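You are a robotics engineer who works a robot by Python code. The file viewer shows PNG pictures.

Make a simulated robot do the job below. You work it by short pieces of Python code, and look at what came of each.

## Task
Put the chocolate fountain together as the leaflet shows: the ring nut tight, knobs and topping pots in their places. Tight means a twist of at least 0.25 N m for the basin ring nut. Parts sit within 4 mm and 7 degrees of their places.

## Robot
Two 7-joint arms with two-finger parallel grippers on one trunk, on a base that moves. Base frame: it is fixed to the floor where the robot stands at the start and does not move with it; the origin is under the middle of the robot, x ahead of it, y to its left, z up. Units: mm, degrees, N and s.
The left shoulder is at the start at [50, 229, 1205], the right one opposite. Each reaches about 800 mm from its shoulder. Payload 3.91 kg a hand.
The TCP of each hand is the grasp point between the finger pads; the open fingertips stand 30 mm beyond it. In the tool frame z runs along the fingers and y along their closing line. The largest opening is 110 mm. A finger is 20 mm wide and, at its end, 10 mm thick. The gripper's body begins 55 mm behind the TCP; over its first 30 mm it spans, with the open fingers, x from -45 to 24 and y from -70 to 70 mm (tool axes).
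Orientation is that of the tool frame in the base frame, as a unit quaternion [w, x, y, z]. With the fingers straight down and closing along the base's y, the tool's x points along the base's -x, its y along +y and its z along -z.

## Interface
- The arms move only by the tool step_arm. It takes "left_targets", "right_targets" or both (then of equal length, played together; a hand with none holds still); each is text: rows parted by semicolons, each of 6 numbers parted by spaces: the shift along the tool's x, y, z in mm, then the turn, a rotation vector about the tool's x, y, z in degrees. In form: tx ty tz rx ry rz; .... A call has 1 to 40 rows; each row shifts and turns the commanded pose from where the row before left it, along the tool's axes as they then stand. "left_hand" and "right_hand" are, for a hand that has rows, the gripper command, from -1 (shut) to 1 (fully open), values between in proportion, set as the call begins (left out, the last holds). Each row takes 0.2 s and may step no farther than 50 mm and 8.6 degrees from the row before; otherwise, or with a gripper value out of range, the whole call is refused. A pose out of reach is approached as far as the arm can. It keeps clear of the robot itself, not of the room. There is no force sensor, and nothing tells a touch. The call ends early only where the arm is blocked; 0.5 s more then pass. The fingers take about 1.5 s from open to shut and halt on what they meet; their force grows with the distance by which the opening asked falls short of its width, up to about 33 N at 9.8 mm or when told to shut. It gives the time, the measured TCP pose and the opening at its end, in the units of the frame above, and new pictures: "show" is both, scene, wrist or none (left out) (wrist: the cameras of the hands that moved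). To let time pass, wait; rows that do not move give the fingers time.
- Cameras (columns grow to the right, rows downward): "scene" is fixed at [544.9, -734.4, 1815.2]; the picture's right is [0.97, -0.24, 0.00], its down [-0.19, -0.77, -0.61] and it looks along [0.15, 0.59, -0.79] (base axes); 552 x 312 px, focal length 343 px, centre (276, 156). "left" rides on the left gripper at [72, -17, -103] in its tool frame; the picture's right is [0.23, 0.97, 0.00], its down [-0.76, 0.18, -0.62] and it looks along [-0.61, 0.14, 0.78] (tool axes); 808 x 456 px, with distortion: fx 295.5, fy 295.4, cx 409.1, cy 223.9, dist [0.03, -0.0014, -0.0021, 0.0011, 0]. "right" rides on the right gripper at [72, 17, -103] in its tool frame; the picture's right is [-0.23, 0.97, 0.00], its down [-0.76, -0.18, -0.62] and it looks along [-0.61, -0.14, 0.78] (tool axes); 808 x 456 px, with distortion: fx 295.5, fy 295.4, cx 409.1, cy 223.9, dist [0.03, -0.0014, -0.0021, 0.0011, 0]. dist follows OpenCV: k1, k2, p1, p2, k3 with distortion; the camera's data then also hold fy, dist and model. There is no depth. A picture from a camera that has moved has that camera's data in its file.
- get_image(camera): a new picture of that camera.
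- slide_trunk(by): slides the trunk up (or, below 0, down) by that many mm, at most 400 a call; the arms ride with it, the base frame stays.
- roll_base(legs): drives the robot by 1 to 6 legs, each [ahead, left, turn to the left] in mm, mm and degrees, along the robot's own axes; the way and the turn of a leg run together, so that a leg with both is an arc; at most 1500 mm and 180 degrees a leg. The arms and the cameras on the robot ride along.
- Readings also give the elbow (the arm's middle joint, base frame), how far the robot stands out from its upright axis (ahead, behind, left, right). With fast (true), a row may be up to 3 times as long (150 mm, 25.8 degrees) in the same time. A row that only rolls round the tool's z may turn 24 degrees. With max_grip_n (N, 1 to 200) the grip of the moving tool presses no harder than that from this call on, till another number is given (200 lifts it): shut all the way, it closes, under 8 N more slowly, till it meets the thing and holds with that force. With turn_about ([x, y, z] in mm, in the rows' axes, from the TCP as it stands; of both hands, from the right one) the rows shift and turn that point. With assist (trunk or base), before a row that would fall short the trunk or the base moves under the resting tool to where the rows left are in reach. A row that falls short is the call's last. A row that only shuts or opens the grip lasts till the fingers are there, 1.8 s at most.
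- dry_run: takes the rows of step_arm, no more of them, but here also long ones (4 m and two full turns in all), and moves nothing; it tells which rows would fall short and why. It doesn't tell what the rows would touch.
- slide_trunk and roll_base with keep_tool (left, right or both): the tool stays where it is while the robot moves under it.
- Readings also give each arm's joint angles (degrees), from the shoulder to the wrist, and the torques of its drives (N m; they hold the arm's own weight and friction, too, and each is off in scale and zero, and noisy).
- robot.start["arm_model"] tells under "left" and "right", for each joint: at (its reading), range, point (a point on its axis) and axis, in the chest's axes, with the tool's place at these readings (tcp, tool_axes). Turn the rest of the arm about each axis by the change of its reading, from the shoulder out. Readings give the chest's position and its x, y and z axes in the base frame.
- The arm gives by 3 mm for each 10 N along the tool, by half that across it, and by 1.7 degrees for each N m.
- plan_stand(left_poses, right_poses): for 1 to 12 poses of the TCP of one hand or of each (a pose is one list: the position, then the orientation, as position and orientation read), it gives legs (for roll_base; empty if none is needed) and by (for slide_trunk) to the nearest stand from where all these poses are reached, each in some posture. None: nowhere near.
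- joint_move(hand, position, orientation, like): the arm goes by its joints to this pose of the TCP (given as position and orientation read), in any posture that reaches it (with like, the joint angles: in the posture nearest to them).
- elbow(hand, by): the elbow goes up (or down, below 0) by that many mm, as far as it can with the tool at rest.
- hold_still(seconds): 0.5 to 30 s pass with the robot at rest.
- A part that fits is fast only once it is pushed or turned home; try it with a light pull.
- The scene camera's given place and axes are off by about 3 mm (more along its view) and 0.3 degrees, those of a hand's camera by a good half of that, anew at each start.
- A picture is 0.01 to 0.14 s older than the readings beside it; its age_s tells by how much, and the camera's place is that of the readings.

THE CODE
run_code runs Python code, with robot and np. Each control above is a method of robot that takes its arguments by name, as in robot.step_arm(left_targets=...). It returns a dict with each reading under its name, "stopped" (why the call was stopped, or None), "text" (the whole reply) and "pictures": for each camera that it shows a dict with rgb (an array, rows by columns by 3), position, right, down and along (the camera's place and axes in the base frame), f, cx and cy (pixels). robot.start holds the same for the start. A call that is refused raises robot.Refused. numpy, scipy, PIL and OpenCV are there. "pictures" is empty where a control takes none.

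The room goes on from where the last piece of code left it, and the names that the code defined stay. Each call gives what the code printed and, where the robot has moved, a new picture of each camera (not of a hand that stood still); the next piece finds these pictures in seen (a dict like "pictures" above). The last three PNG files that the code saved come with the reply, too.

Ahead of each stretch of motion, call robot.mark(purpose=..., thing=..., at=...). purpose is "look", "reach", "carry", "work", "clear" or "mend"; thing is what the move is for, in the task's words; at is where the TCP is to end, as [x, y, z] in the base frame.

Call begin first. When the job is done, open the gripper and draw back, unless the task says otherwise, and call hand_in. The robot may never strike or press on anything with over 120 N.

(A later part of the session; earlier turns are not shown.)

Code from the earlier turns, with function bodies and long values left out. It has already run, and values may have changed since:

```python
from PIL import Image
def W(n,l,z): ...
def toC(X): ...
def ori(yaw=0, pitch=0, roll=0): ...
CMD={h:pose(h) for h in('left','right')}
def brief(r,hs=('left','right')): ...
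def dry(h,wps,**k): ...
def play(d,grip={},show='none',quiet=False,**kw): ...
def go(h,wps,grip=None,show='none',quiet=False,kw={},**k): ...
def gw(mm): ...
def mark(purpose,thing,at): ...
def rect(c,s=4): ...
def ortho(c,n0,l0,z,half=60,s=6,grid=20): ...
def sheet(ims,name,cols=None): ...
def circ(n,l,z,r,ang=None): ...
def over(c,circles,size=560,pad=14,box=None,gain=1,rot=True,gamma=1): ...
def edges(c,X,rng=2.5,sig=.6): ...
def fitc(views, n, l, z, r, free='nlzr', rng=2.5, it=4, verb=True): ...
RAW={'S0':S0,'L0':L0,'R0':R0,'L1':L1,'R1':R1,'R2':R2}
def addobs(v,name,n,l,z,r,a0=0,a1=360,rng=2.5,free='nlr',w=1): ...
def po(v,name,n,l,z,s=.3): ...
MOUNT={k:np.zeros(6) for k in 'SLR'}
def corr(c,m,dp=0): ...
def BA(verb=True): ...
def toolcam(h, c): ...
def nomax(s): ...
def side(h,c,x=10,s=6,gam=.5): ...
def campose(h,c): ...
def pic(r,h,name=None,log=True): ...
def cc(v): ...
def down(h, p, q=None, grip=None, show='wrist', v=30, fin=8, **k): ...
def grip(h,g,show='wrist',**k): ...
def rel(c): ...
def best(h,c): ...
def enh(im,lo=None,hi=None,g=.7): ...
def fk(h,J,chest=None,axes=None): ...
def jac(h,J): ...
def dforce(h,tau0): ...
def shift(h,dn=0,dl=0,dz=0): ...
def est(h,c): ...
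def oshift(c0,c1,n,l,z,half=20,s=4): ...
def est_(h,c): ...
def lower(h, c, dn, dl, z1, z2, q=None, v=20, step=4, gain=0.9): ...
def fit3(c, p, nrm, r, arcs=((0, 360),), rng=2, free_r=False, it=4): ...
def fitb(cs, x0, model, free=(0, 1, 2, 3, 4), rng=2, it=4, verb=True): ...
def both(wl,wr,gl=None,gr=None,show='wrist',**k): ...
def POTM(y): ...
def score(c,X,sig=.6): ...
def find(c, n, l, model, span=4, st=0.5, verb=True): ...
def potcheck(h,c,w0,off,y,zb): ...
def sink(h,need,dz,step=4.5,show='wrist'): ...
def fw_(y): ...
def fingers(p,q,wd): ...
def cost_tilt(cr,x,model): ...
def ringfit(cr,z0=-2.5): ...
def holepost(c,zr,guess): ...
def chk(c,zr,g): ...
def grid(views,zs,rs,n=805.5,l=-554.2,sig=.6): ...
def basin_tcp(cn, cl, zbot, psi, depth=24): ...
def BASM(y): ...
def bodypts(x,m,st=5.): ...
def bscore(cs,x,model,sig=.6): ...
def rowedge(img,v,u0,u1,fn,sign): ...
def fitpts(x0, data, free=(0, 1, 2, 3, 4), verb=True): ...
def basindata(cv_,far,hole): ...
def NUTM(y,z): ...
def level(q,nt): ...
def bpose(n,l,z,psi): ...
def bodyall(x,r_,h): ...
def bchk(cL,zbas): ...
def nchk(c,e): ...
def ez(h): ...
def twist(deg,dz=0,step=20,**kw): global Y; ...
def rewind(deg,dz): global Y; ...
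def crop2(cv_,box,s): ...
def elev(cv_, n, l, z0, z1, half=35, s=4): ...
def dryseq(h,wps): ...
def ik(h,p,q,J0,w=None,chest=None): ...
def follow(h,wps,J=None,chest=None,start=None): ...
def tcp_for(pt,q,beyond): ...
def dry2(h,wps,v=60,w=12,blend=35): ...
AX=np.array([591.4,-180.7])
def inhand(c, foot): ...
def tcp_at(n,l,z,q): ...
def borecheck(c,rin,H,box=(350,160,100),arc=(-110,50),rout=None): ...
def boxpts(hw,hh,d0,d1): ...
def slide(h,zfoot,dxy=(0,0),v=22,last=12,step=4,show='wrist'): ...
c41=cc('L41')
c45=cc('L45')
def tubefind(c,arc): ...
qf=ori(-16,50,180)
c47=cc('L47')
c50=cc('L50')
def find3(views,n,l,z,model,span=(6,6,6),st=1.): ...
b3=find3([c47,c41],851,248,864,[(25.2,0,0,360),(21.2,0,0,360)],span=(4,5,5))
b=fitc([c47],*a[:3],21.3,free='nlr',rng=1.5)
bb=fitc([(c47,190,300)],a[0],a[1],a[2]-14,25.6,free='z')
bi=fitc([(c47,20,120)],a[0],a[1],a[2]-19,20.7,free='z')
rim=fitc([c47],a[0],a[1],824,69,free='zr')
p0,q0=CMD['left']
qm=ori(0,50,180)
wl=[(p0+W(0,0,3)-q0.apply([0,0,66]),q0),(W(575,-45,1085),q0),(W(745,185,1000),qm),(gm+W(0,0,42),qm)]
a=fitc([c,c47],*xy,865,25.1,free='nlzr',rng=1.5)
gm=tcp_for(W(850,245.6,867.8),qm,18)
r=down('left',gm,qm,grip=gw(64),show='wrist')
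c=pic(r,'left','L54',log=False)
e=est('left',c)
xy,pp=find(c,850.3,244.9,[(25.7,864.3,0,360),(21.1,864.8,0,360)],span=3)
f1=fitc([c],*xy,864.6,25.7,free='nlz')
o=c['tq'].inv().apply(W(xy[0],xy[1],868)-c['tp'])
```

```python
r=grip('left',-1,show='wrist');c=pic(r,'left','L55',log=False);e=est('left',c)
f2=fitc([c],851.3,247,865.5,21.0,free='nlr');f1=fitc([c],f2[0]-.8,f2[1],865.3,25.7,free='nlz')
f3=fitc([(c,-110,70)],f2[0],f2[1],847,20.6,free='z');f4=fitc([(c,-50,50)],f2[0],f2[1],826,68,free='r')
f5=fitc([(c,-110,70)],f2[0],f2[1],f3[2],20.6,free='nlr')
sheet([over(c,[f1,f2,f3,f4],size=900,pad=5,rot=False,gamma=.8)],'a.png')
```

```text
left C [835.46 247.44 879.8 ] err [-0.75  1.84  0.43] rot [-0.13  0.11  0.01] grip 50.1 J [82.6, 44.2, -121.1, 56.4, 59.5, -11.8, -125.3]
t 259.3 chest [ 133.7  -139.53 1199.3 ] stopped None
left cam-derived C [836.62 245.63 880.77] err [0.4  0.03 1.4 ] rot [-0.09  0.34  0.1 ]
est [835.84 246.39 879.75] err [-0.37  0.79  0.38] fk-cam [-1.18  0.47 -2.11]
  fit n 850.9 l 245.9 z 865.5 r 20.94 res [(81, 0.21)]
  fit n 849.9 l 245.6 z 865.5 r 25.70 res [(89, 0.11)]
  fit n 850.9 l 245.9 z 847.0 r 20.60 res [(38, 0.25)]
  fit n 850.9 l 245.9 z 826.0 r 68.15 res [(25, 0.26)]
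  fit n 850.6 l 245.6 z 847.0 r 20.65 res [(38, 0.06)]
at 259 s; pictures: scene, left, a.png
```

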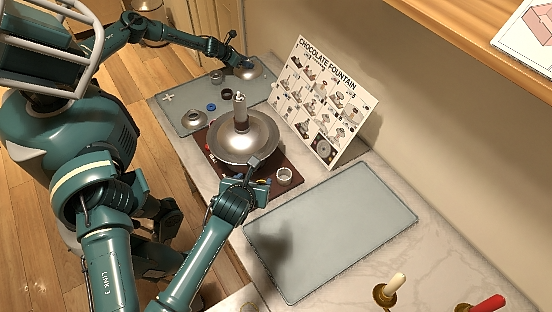

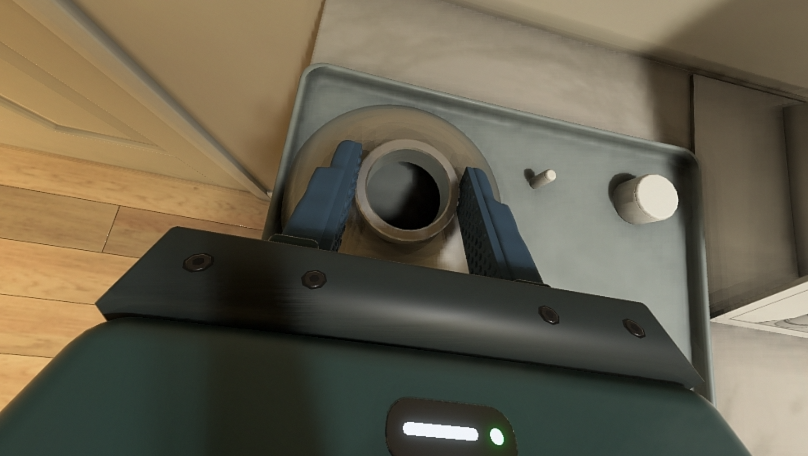

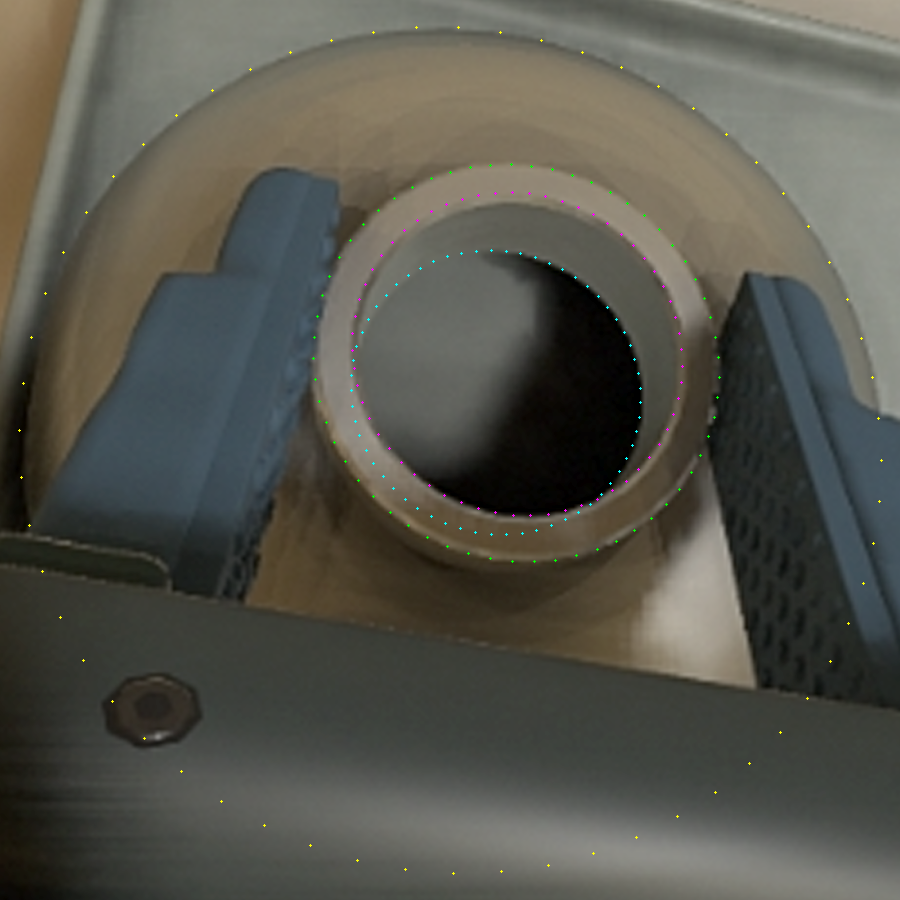

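```python
FT,UP=inhand(c,W(850.5,245.7,847))
TIER2=[(25.7,18.0,0,360),(21,18.5,0,360),(20.6,0,-110,70),(68,-21,-70,40)]
tgt=AX+[-1.2,0.2]
wps=[(gm+W(-4,0,90),qm),(W(705,95,1105),ori(-8,50,180)),(tcp_at(608,-60,1181,qf),qf),(tcp_at(*tgt,1181,qf),qf),(tcp_at(*tgt,1127.5,qf),qf)]
dry2('left',wps+[(tcp_at(*AX,1033,qf),qf)])
mark('carry','medium tier',tcp_at(*AX,1037,qf))
r=go('left',wps,show='wrist',v=32)
c=pic(r,'left','L56',log=False);e=est('left',c)
ft=toC(c['tp']+c['tq'].apply(FT));print('foot',ft)
x,pp=fitb(c,[*ft,0,0],TIER2)
need,im=borecheck(c,20.6,18,box=(355,140,110),arc=(-120,80));sheet([over(c,pp,size=800,rot=False),im],'a.png')
```

```text
14 every row is in reach
left C [ 577.54 -176.81 1158.7 ] err [ 0.9  -0.1  -2.49] rot [0.1  0.02 0.23] grip 50.1 J [123.4, 18.3, -104.4, 120.0, 64.4, -71.9, -82.5]
t 264.6 chest [ 132.71 -140.25 1200.4 ] stopped None
left cam-derived C [ 578.29 -176.28 1158.18] err [ 1.66  0.43 -3.02] rot [0.07 0.07 0.11]
est [ 577.55 -176.79 1158.61] err [ 0.92 -0.07 -2.58] fk-cam [-1.47 -0.98  0.79]
foot [ 591.82 -180.   1124.46]
  body [ 592.61 -180.73 1122.62   -0.99    0.05] res 0.29 219
foot model [ 591.82 -180.   1124.46] seen [ 590.19 -178.56] tube [ 591.3  -179.89] pin [ 591.98 -180.3 ] need [ 1.12 -1.33]
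at 265 s; pictures: scene, left, a.png
```

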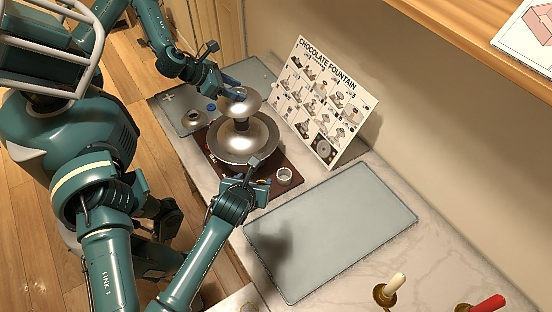

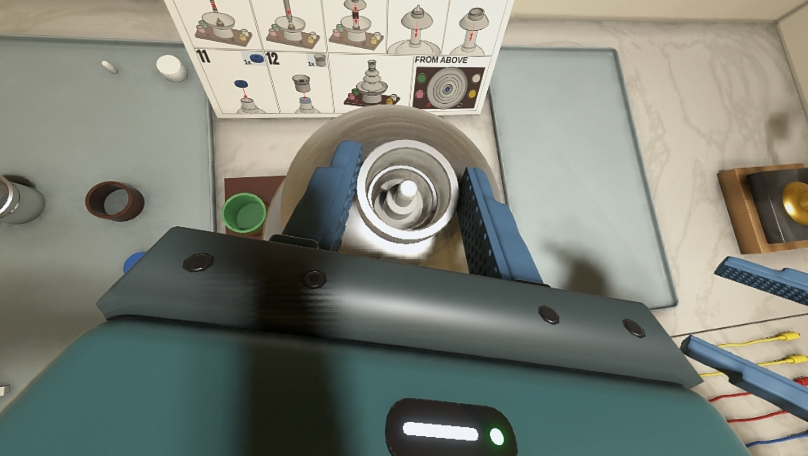

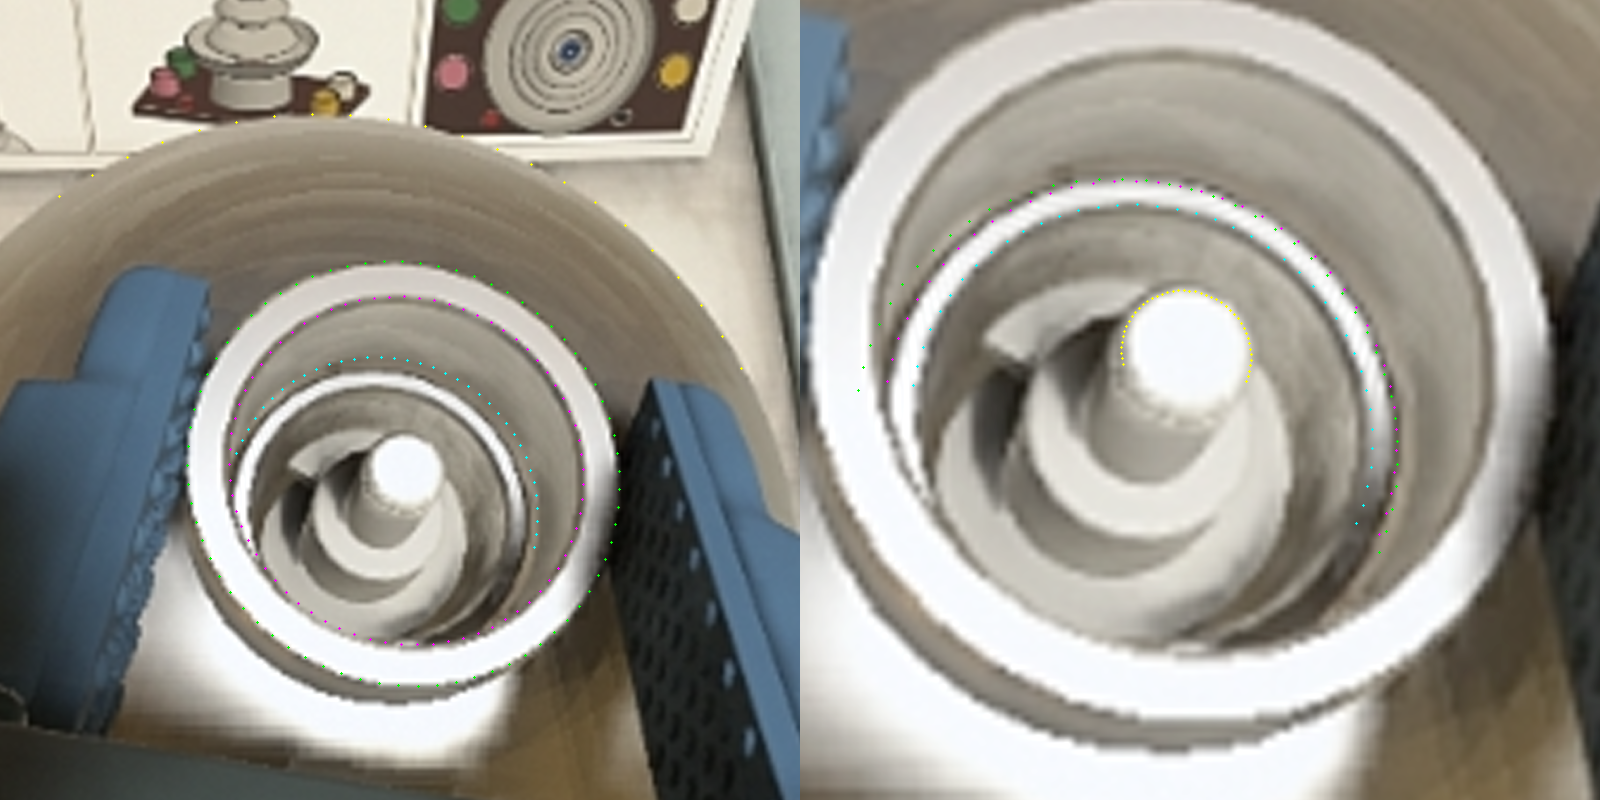

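```python
def camd(nm,h='left'):
    d=cc(nm);d['tp'],d['tq']=campose(h,RAW[nm]);return d
c55=camd('L55')
A=RAW['L55']['rgb'];B=RAW['L56']['rgb']
ring=circ(849.9,245.6,865.5,25.7);ring2=circ(850.9,245.9,865.5,20.94);rimp=circ(850.9,245.9,826,68.15,np.arange(-60,60,3.))
def carry(X,c0,c1): return c1['tp']+c1['tq'].apply(c0['tq'].inv().apply(X-c0['tp']))
ims=[over(c55,[ring,ring2,rimp],box=(320,90,180),size=900,rot=False),over(c,[carry(X,c55,c) for X in(ring,ring2,rimp)],box=(320,90,180),size=900,rot=False)]
sheet(ims,'a.png')
xy,_=find(c,ft[0],ft[1],[(21,ft[2]+18.5,0,360)],span=1.5)
```

```text
found [ 591.71 -180.07] score 7.0
at 265 s; pictures: a.png
```

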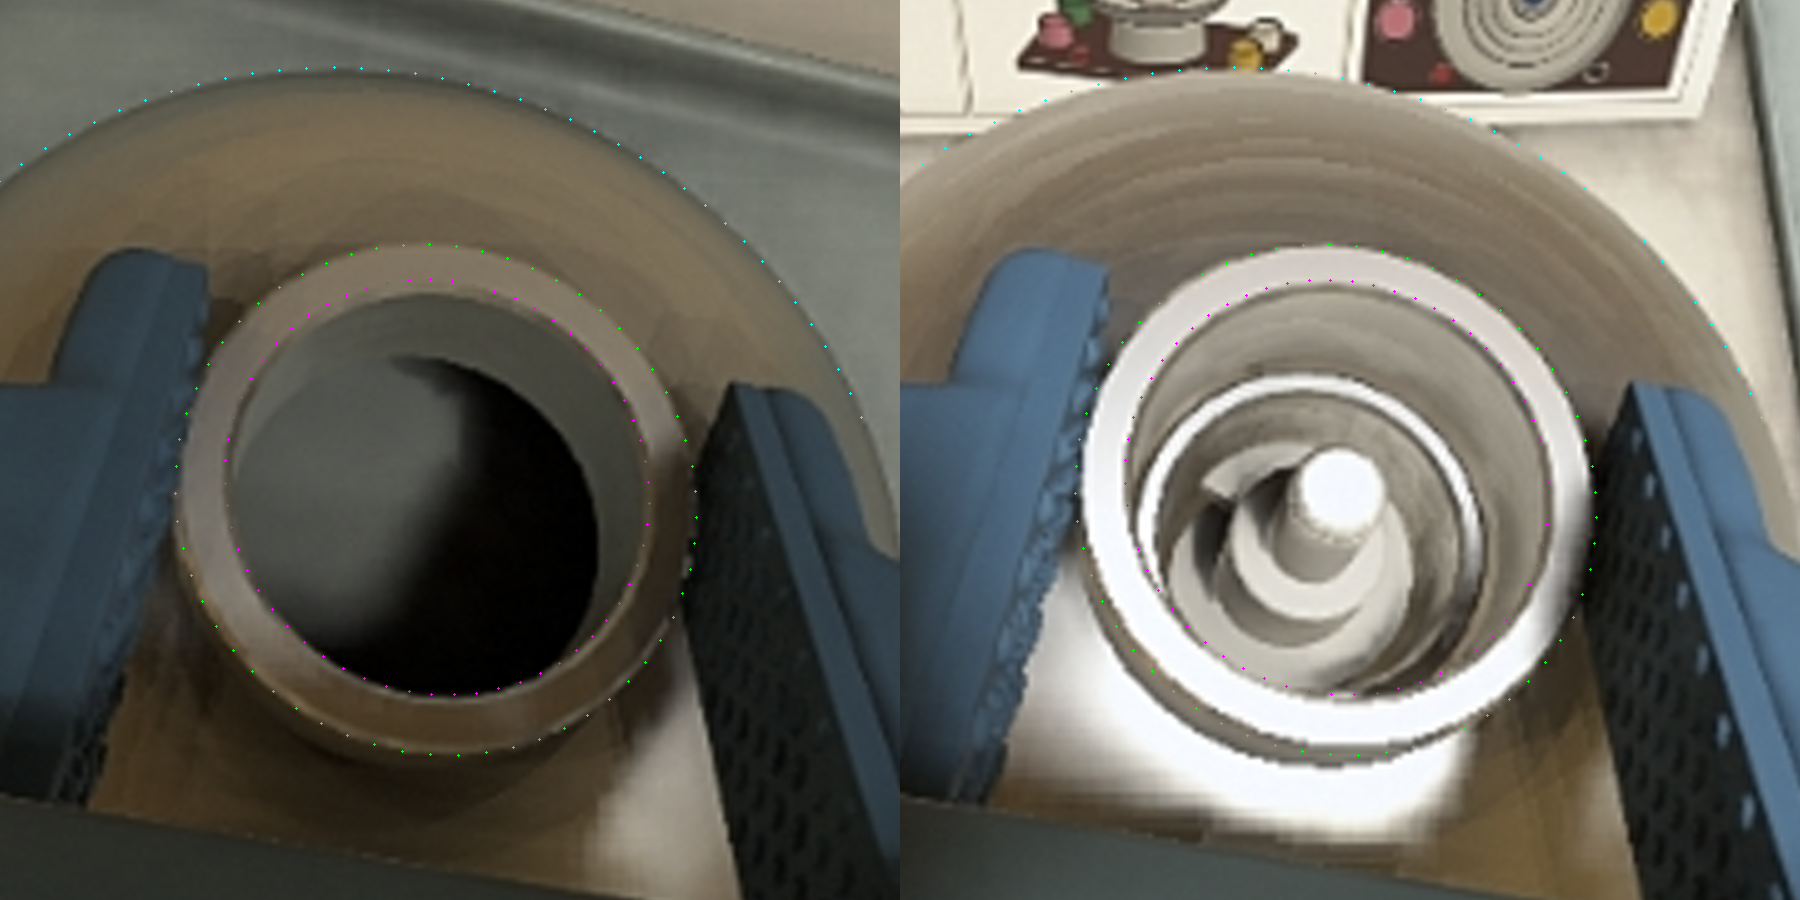

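```python
c,e=sink('left',(-0.3,0.1),10)
ft=toC(c['tp']+c['tq'].apply(FT));xy,pp=find(c,ft[0],ft[1],[(21,ft[2]+18.5,0,360)],span=1.5)
t,p_,pts=tubefind(c,(-120,80));print('foot',ft)
sheet([over(c,[carry(X,c55,c) for X in(ring,ring2,rimp)]+pts,box=(320,90,180),size=800,rot=False)],'a.png')
```

```text
left C [ 576.93 -177.03 1149.6 ] err [ 0.6  -0.41 -1.59] rot [0.05 0.04 0.08] grip 50.1 J [123.4, 17.9, -105.8, 120.6, 63.3, -71.2, -81.0]
t 265.7 chest [ 132.71 -140.25 1200.4 ] stopped None
left cam-derived C [ 577.29 -176.29 1151.6 ] err [0.95 0.33 0.41] rot [0.19 0.11 0.2 ]
est [ 576.78 -176.72 1150.67] err [ 0.44 -0.1  -0.53] fk-cam [-1.18 -0.56 -0.8 ]
hand pushes: F [-0.54  3.82 -0.68] M [-0.54 -0.21 -0.57]
  found [ 590.78 -180.09] score 7.0
tube [ 591.75 -180.49] pin [ 592.54 -181.06]
foot [ 590.8  -179.91 1117.87]
at 266 s; pictures: scene, left, a.png
```

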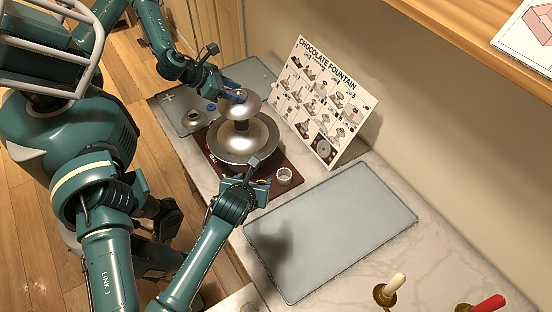

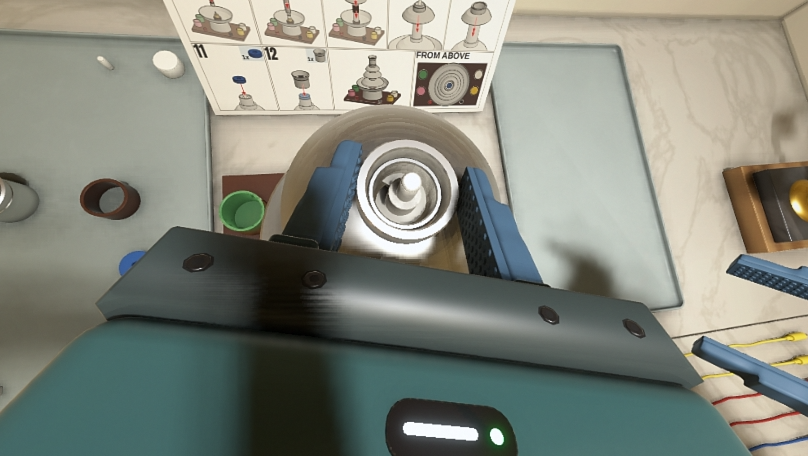

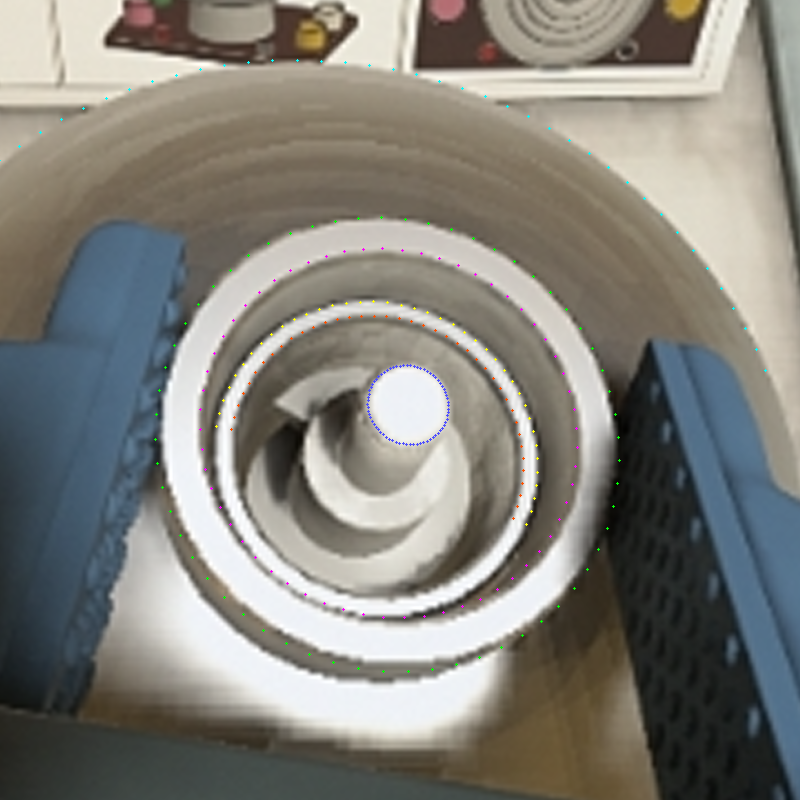

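```python
r,c,e=slide('left',1033,dxy=(.3,-.2),v=18,show='wrist');RAW['L57']=r['pictures']['left']
sheet([over(c,[carry(X,c55,c) for X in(ring,ring2,rimp)],box=(290,60,240),size=700,rot=False)],'a.png')
c51=cc('L51');c56=cc('L56')
s1=fitc([c50,c56,c45],690.4,145.8,844.4,24.3,free='nlz')
p0,q0=CMD['left']
qm=ori(-14,50,180);gm=tcp_for(W(s1[0],s1[1],843),qm,18)
wl=[(p0+W(0,0,3)-q0.apply([0,0,66]),q0),(W(575,-45,1110),q0),(W(660,120,980),qm),(gm+W(0,0,42),qm)]
dry2('left',wl+[(gm,qm),(gm+W(-5,0,85),qm),(W(640,40,1100),qm),(W(600,-70,1200),qf),(W(577,-176,1200),qf),(W(577,-176,1085),qf)])
```

```text
left C [ 577.44 -176.78 1071.7 ] err [0.81 0.04 5.01] rot [-0.01 -0.32  0.23] grip 50.2 J [114.2, 14.7, -113.0, 122.4, 48.5, -72.0, -71.4]
t 267.8 chest [ 132.41 -138.98 1201.4 ] stopped None
left cam-derived C [ 578.85 -175.11 1072.8 ] err [2.21 1.7  6.11] rot [-0.09 -0.47  0.33]
est [ 577.59 -175.91 1072.34] err [0.96 0.9  5.65] fk-cam [-2.36 -0.73 -0.28]
hand pushes: F [ -5.1   -2.24 -11.75] M [ 0.34 -0.9   0.37]
foot [ 591.46 -179.67 1038.77]
  fit n 688.7 l 141.5 z 851.0 r 24.30 res [(79, 0.5), (89, 0.27), (86, 0.12)]
20 every row is in reach
at 268 s; pictures: scene, left, a.png
```

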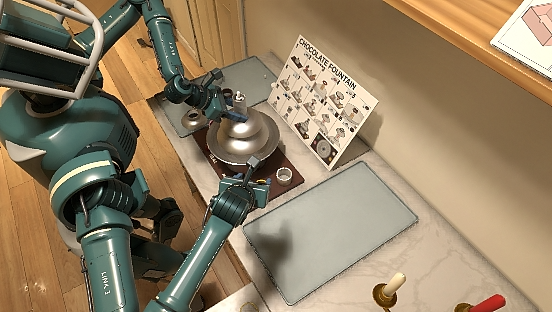

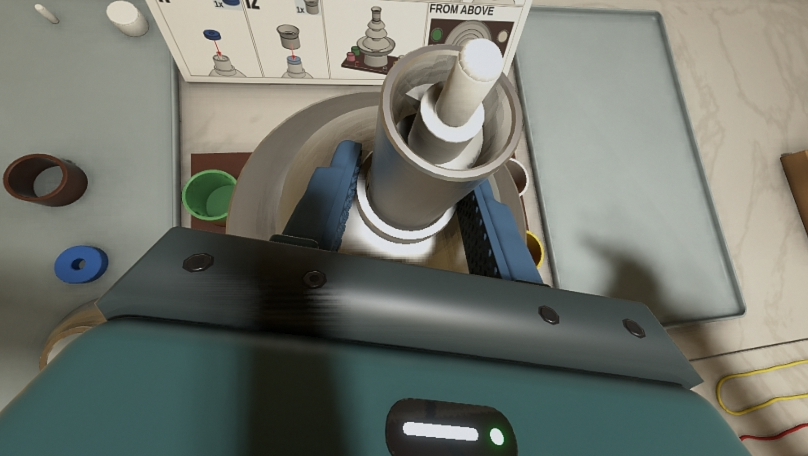

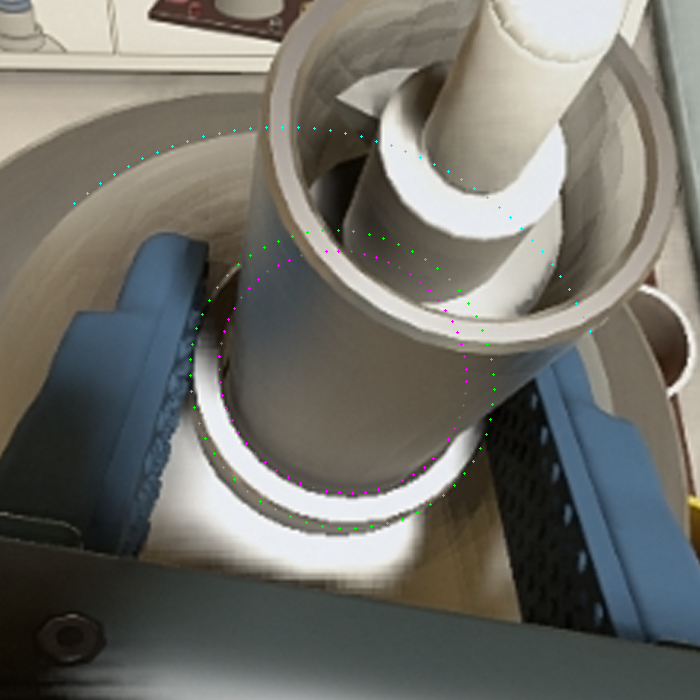

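```python
p0,q0=CMD['left']
gm=tcp_for(W(690,145,843),qm,18)
wl=[(p0+W(0,0,7)-q0.apply([0,0,66]),q0),(W(575,-45,1110),q0),(W(660,120,980),qm),(gm+W(0,0,40),qm)]
mark('clear','medium tier',wl[0][0])
play({'left':[(p0+W(0.2,0.2,4.5),q0)]},quiet=True)
r=grip('left',gw(66),show='wrist',quiet=True);c=pic(r,'left','L58',log=False)
x,pp=fitb(c,[591.5,-180,1038,0,0],[(25.5,18,110,250),(68,-21,20,70)],free=(0,1,2))
mark('reach','short spacer',gm)
r=go('left',wl,show='both',v=38)
c=pic(r,'left','L59',log=False);e=est('left',c)
xy,pp=find(c,690,145,[(24.3,845,0,360),(21.2,845,0,360)],span=5)
a=fitc([c],*xy,845,24.36,free='nlz',rng=1.5);b=fitc([(c,-110,70)],a[0],a[1],821.3,21.03,free='z')
sheet([over(c,[a,b],size=700,pad=50,rot=False,gamma=.8)],'a.png')
```

```text
left cam-derived C [ 576.64 -175.41 1071.97] err [-0.2   1.21  0.78] rot [0.21 0.16 0.24]
  body [ 590.52 -179.25 1039.67    0.      0.  ] res 0.08 46
left C [677.15 146.6  893.8 ] err [ 0.53 -1.74 -0.77] rot [-0.04  0.28  0.03] grip 66.0 J [85.7, 65.3, -120.9, 105.6, 12.7, -27.6, -95.0]
t 272.6 chest [ 132.87 -140.41 1204.  ] stopped None
left cam-derived C [677.9  147.14 894.28] err [ 1.28 -1.2  -0.29] rot [ 0.02  0.32 -0.04]
est [677.12 146.63 894.09] err [ 0.5  -1.71 -0.48] fk-cam [-1.59 -0.99 -0.09]
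  found [690.49 143.96] score 5.9
  fit n 690.3 l 144.0 z 845.6 r 24.36 res [(90, 0.13)]
  fit n 690.3 l 144.0 z 821.2 r 21.03 res [(44, 0.12)]
at 273 s; pictures: scene, left, a.png
```

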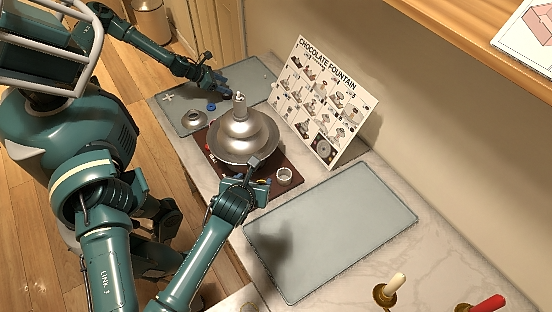

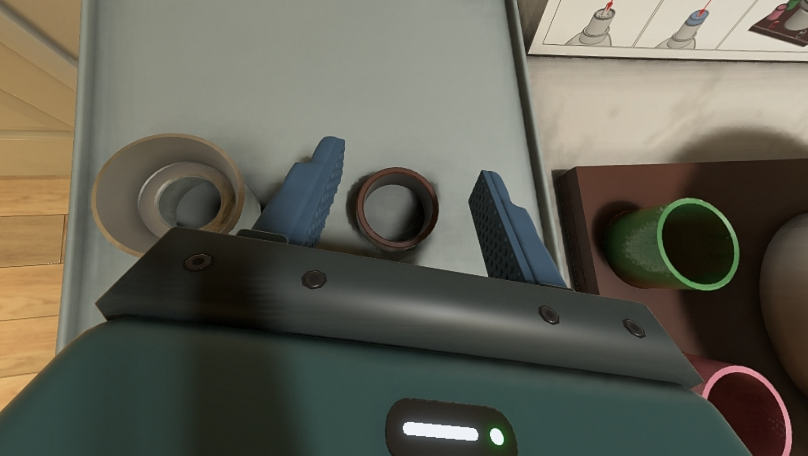

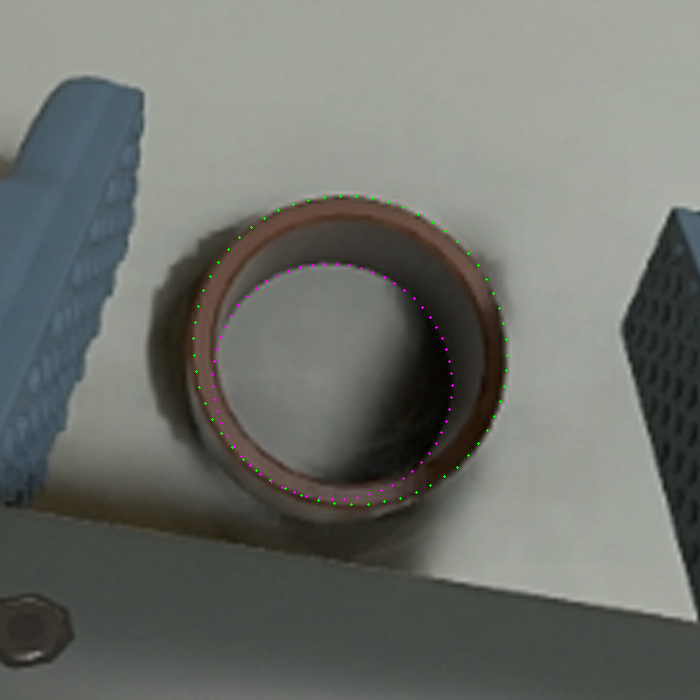

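```python
gm=tcp_for(W(689.7,144.9,843),qm,18)
r=down('left',gm,qm,grip=gw(62),show='wrist')
c=pic(r,'left','L60',log=False);e=est('left',c)
xy,pp=find(c,690.3,144,[(24.36,845.6,0,360)],span=3)
o=c['tq'].inv().apply(W(xy[0],xy[1],843)-c['tp']);print('axis point in tool',o)
if abs(o[1])<2.5 and 14<o[2]<22:
    r=grip('left',-1,show='wrist');c=pic(r,'left','L61',log=False);e=est('left',c)
    f1=fitc([c],*xy,845.6,24.36,free='nlz');f4=fitc([(c,-110,70)],f1[0],f1[1],821.3,21.03,free='z');f3=fitc([(c,-110,70)],f1[0],f1[1],f1[2]-24.4,21.03,free='nlr')
    sheet([over(c,[f1,f3],size=700,pad=25,rot=False,gamma=.6)],'a.png')
```

```text
left C [676.84 147.86 854.9 ] err [ 0.52 -0.37  0.33] rot [0.02 0.26 0.44] grip 62.2 J [76.5, 62.8, -116.5, 101.0, 3.3, -27.1, -87.7]
t 273.9 chest [ 132.97 -140.44 1204.  ] stopped None
left cam-derived C [675.33 147.01 854.65] err [-0.99 -1.23  0.08] rot [0.01 0.38 0.46]
est [675.81 147.11 854.89] err [-0.51 -1.12  0.32] fk-cam [-0.08 -0.54  0.47]
  found [689.33 144.05] score 7.1
axis point in tool [ 0.38 -0.42 18.44]
left C [676.88 147.96 854.9 ] err [ 0.56 -0.28  0.33] rot [0.02 0.26 0.44] grip 47.1 J [76.4, 62.8, -116.5, 101.0, 3.3, -27.1, -87.7]
t 274.9 chest [ 132.97 -140.44 1204.  ] stopped None
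left cam-derived C [675.4  147.09 854.56] err [-0.92 -1.15 -0.01] rot [-0.    0.37  0.49]
est [675.65 147.18 854.6 ] err [-0.67 -1.06  0.03] fk-cam [-0.72 -0.61 -0.22]
  fit n 689.3 l 143.2 z 845.6 r 24.36 res [(90, 0.13)]
  fit n 689.3 l 143.2 z 821.6 r 21.03 res [(45, 0.11)]
  fit n 689.3 l 143.1 z 821.2 r 21.13 res [(45, 0.1)]
at 275 s; pictures: scene, left, a.png
```

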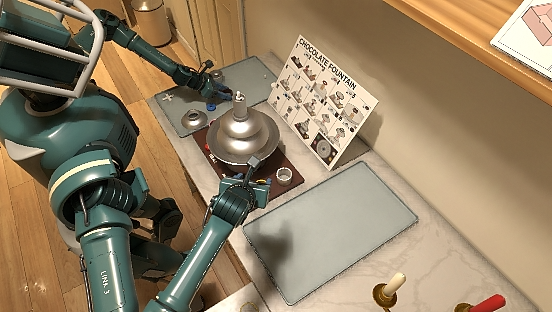

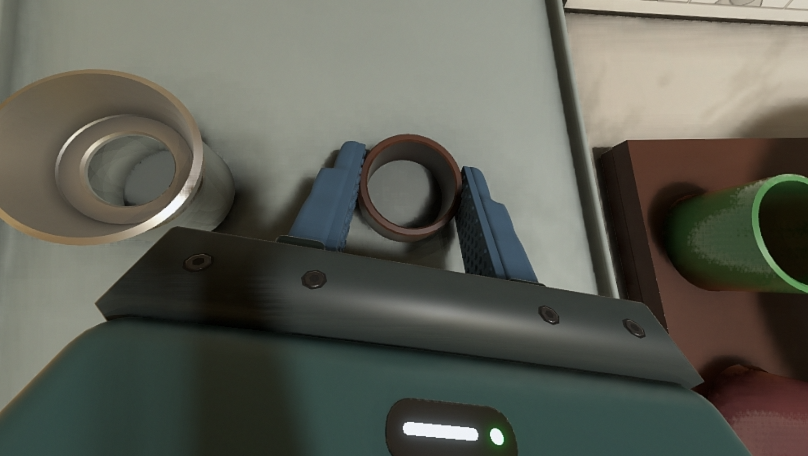

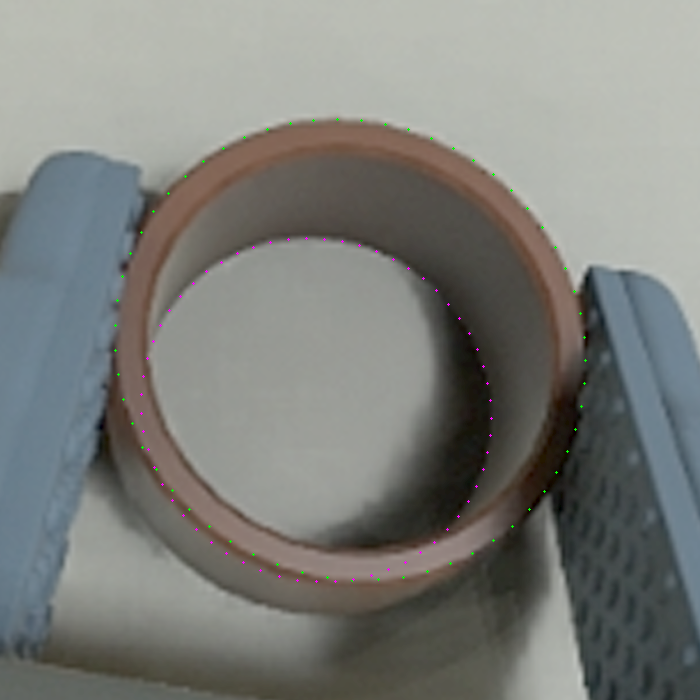

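```python
FT,UP=inhand(c,W(689.3,143.15,821.3));HS=24.3
tgt=AX+[-1.0,0.2]
wps=[(gm+W(-3,0,85),qm),(W(645,45,1090),qm),(tcp_at(606,-85,1158,qf),qf),(tcp_at(*tgt,1158,qf),qf),(tcp_at(*tgt,1129.5,qf),qf)]
dry2('left',wps+[(tcp_at(*AX,1053,qf),qf)])
mark('carry','short spacer',tcp_at(*AX,1057,qf))
r=go('left',wps,show='wrist',v=36)
c=pic(r,'left','L62',log=False);e=est('left',c)
need,im=borecheck(c,21.1,HS,box=(355,140,110),arc=(-120,80));sheet([im],'a.png')
```

```text
11 every row is in reach
left C [ 576.   -181.26 1163.6 ] err [-0.47 -5.3   0.93] rot [-0.04  0.07  0.29] grip 47.1 J [122.2, 18.2, -102.4, 119.6, 64.6, -73.7, -83.3]
t 278.7 chest [ 134.17 -140.01 1200.7 ] stopped None
left cam-derived C [ 575.92 -179.16 1164.14] err [-0.54 -3.21  1.47] rot [-0.05  0.03  0.32]
est [ 576.19 -180.03 1163.67] err [-0.28 -4.07  1.  ] fk-cam [ 0.73 -0.5  -0.88]
foot model [ 589.86 -183.66 1130.97] seen [ 589.98 -183.68] tube [ 590.87 -180.2 ] pin [ 591.46 -180.56] need [0.89 3.48]
at 279 s; pictures: scene, left, a.png
```

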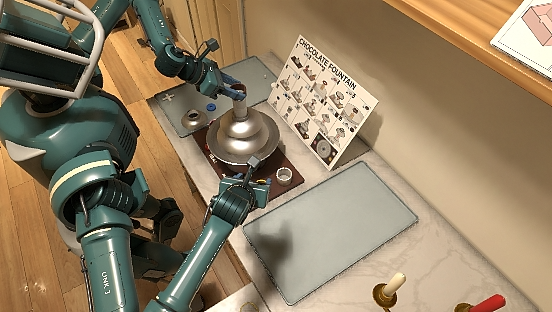

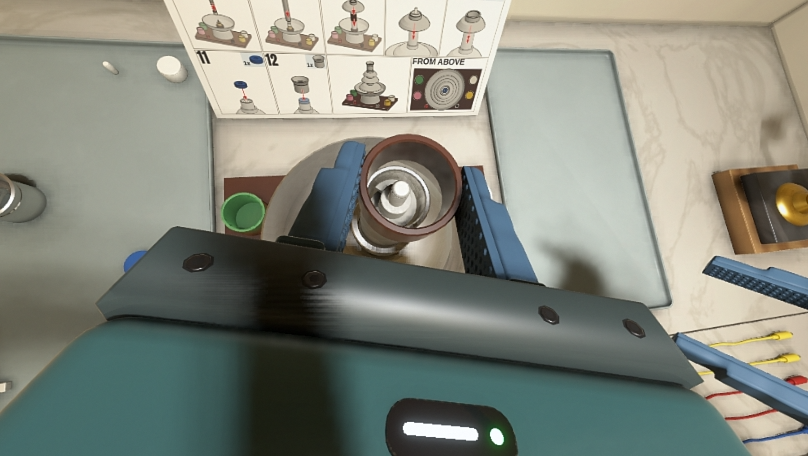

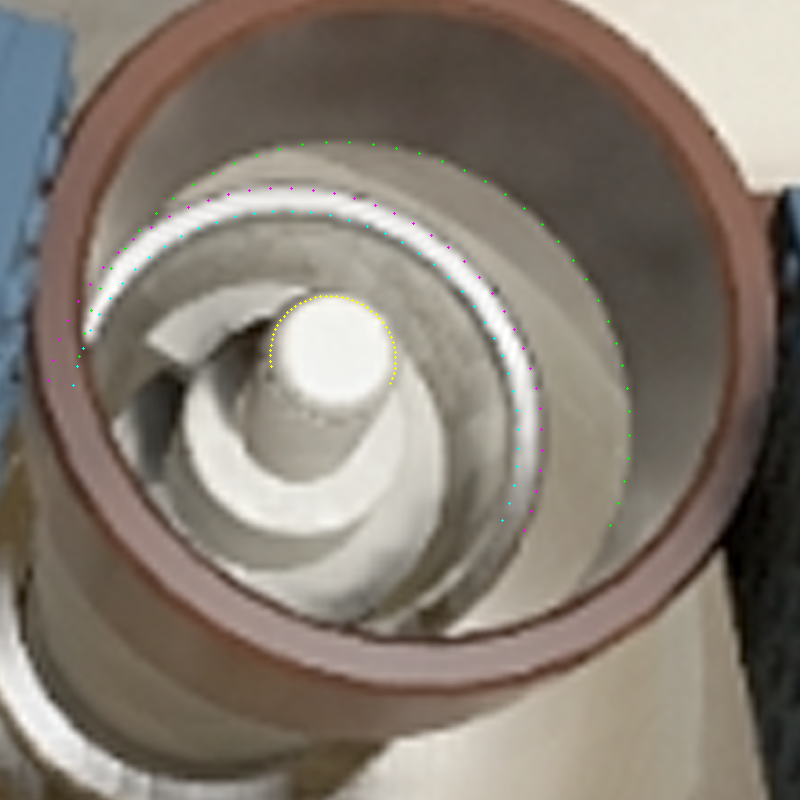

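```python
r=play({'left':[(shift('left',.7,2.7,-2),qf),(shift('left',.7,2.7,-3.5),qf)]},show='wrist')
c=pic(r,'left','L63',log=False);e=est('left',c)
need,im=borecheck(c,21.1,HS,box=(355,140,110),arc=(-120,60));sheet([im],'a.png')
```

```text
left C [ 577.93 -175.36 1160.1 ] err [ 0.77 -2.11  0.93] rot [0.05 0.2  0.18] grip 47.1 J [121.7, 19.0, -102.9, 120.3, 63.7, -73.4, -83.2]
t 279.6 chest [ 134.04 -140.39 1200.7 ] stopped None
left cam-derived C [ 578.14 -174.07 1160.91] err [ 0.97 -0.82  1.74] rot [0.04 0.24 0.31]
est [ 577.94 -175.06 1159.93] err [ 0.77 -1.81  0.76] fk-cam [-0.39 -1.67 -2.13]
foot model [ 591.96 -178.52 1127.68] seen [ 592.05 -178.53] tube [ 592.01 -179.53] pin [ 592.66 -179.79] need [-0.05 -1.  ]
at 280 s; pictures: scene, left, a.png
```

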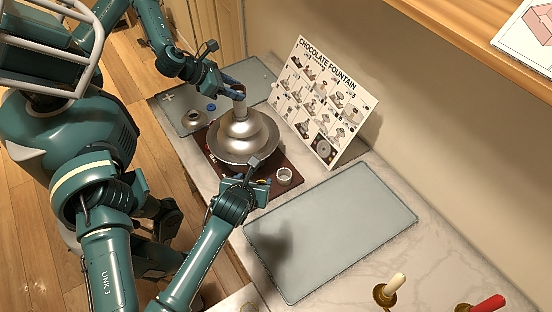

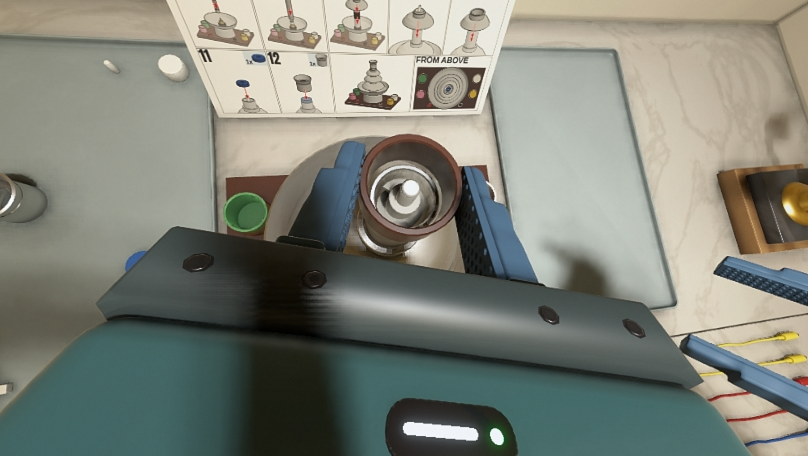

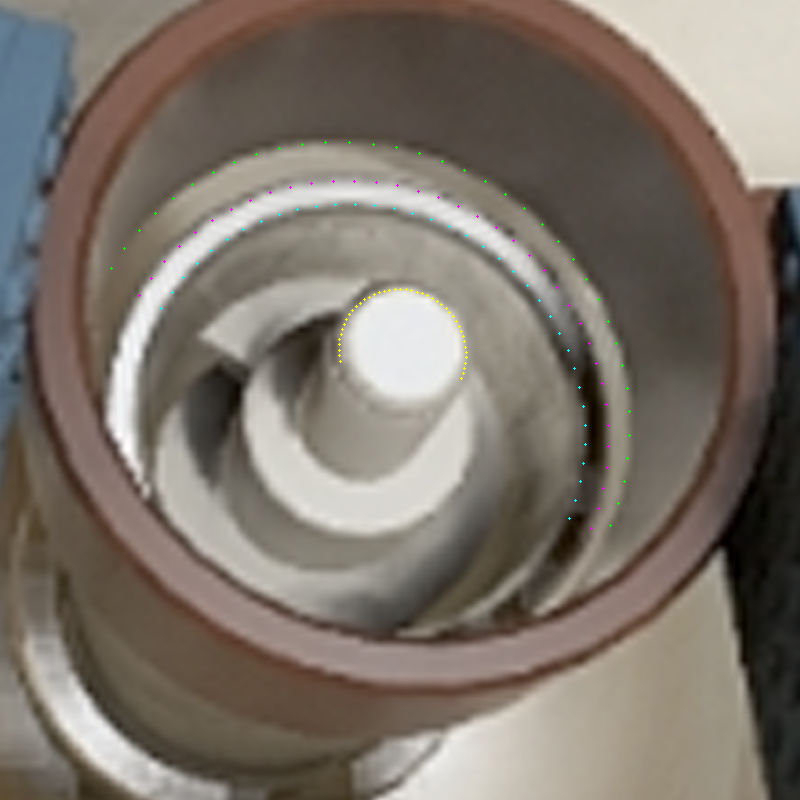

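```python
c,e=sink('left',(0,-1.2),10)
ft=toC(c['tp']+c['tq'].apply(FT));xy,pp=find(c,ft[0],ft[1],[(24.36,ft[2]+HS,0,360)],span=2)
t,p_,pts=tubefind(c,(-120,80));print('foot',ft)
ims=[over(c,pp+pts,box=(350,125,125),size=700,rot=False,gamma=.8)]
lag=e[2]-CMD['left'][0][2]
if lag<2.6 and np.linalg.norm(xy-ft[:2])<.7 and np.linalg.norm(t-xy)<1.6:
    r,c,e=slide('left',1053.5,dxy=(0,-.5),v=18,show='wrist');RAW['L64']=r['pictures']['left']
    ft=toC(c['tp']+c['tq'].apply(FT));ims.append(over(c,[(ft[0],ft[1],ft[2]+HS,24.36)],box=(330,105,165),size=700,rot=False,gamma=.8))
sheet(ims,'a.png')
```

```text
left C [ 577.4  -175.07 1148.9 ] err [ 0.23 -0.62 -0.27] rot [0.1  0.18 0.33] grip 47.1 J [120.6, 18.7, -103.9, 120.8, 61.9, -73.3, -81.9]
t 280.9 chest [ 133.85 -140.32 1200.7 ] stopped None
left cam-derived C [ 578.29 -173.82 1150.14] err [1.12 0.63 0.97] rot [-0.    0.22  0.24]
est [ 577.84 -174.77 1148.94] err [ 0.68 -0.32 -0.23] fk-cam [-0.44 -1.59 -2.36]
hand pushes: F [-0.31 -1.51  2.49] M [0.57 0.37 0.25]
  found [ 592.18 -178.12] score 7.0
tube [ 591.97 -178.83] pin [ 593.02 -179.94]
foot [ 592.11 -178.31 1116.92]
left C [ 576.22 -175.72 1086.3 ] err [-0.94 -0.77 -0.37] rot [0.   0.05 0.18] grip 47.1 J [113.8, 16.5, -109.7, 122.6, 50.8, -73.4, -74.7]
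t 282.6 chest [ 133.95 -140.36 1200.8 ] stopped None
left cam-derived C [ 578.66 -175.2  1086.39] err [ 1.49 -0.25 -0.28] rot [0.05 0.05 0.24]
est [ 577.39 -175.45 1086.08] err [ 0.22 -0.5  -0.59] fk-cam [-1.38 -0.23 -0.85]
hand pushes: F [-2.36  1.68 -1.58] M [-0.1  -0.2  -0.17]
foot [ 591.31 -179.91 1052.89]
at 283 s; pictures: scene, left, a.png
```

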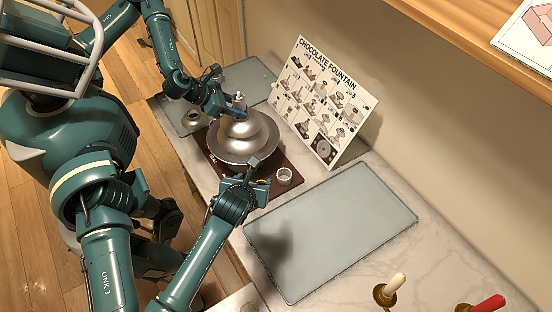

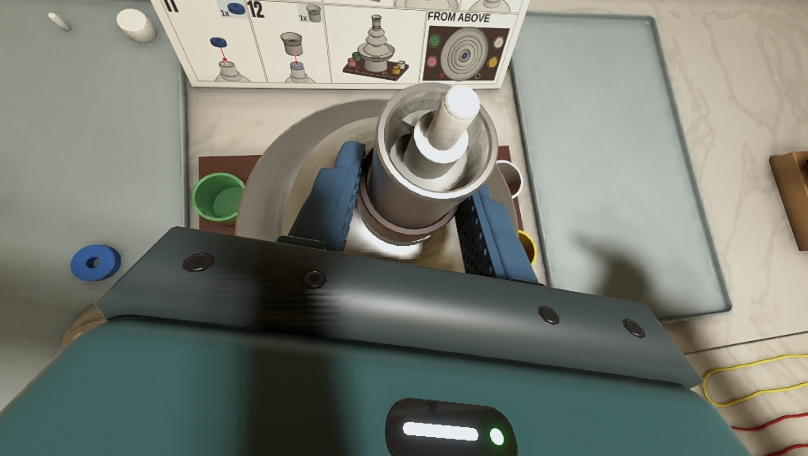

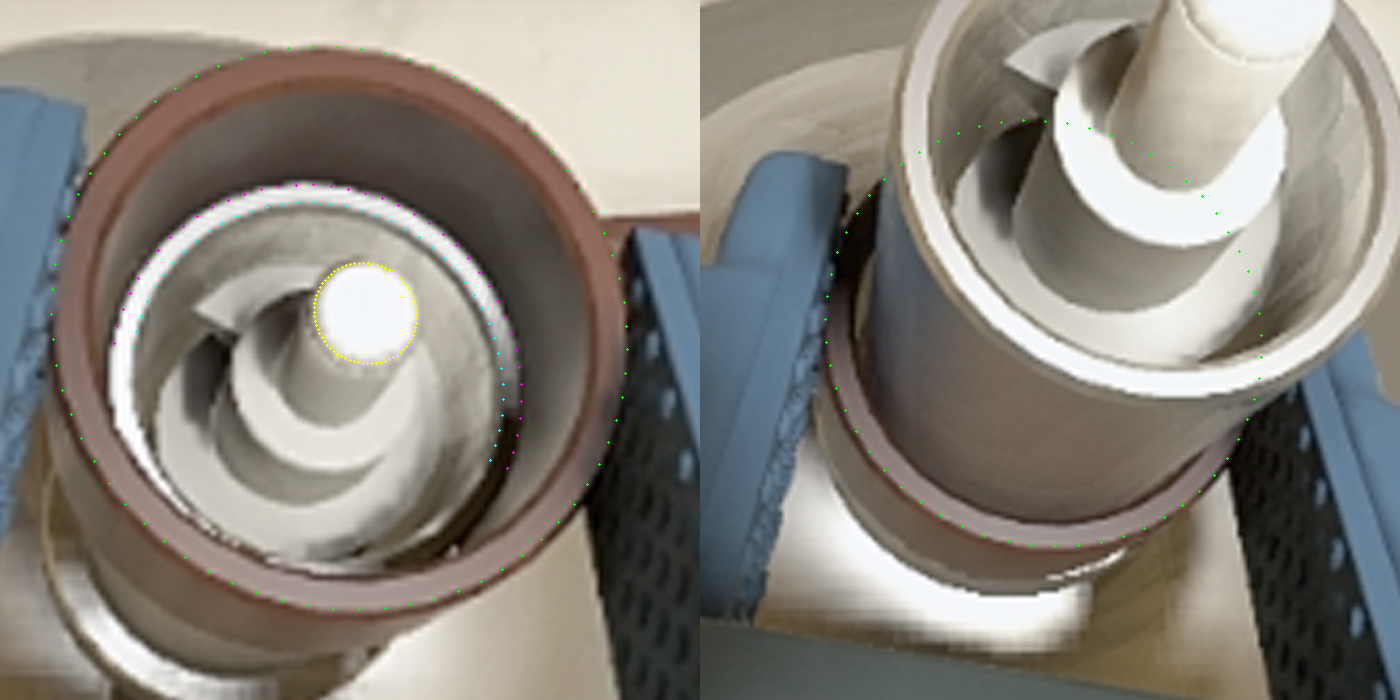

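```python
c62=camd('L62');c63=camd('L63');c64=camd('L64');c57=camd('L57');c58=camd('L58');c50=camd('L50');c51=camd('L51');c52=camd('L52')
ims=[]
for cv,ax in((c62,(590.9,-180.2)),(c63,(592,-179.5))):
    f=fitc([(cv,110,200)],*ax,1055,25.3,free='z',rng=2.5)
    ims.append(over(cv,[(*ax,1057,25.3),(*ax,1053,25.3)],box=(340,190,80),size=640,rot=False))
f=fitc([(c64,110,240)],591.8,-179.8,1077.5,24.36,free='nlz')
ims.append(over(c64,[f,(f[0],f[1],f[2]-24.3,24.3),(f[0],f[1],1053,25.7)],box=(345,170,110),size=640,rot=False,gamma=.8))
ims.append(over(c57,[(591.5,-179.7,1057,25.3)],box=(345,160,120),size=640,rot=False))
ims.append(over(c58,[(590.6,-179.3,1057,25.3)],box=(345,160,120),size=640,rot=False))
ims.append(over(c50,[(592.6,-181.3,999,25.3),(592.6,-181.3,995,25.3)],box=(340,190,80),size=640,rot=False))
sheet(ims,'a.png',3)
r_=robot.get_image(camera='right');cR=corr(r_['pictures']['right'],MOUNT['R']);Image.fromarray(cR['rgb']).save('b.png')
```

```text
fit n 590.9 l -180.2 z 1053.5 r 25.30 res [(23, 0.37)]
  fit n 592.0 l -179.5 z 1047.9 r 25.30 res [(22, 0.36)]
  fit n 592.6 l -179.7 z 1076.6 r 24.36 res [(33, 0.12)]
at 283 s; pictures: a.png, b.png
```

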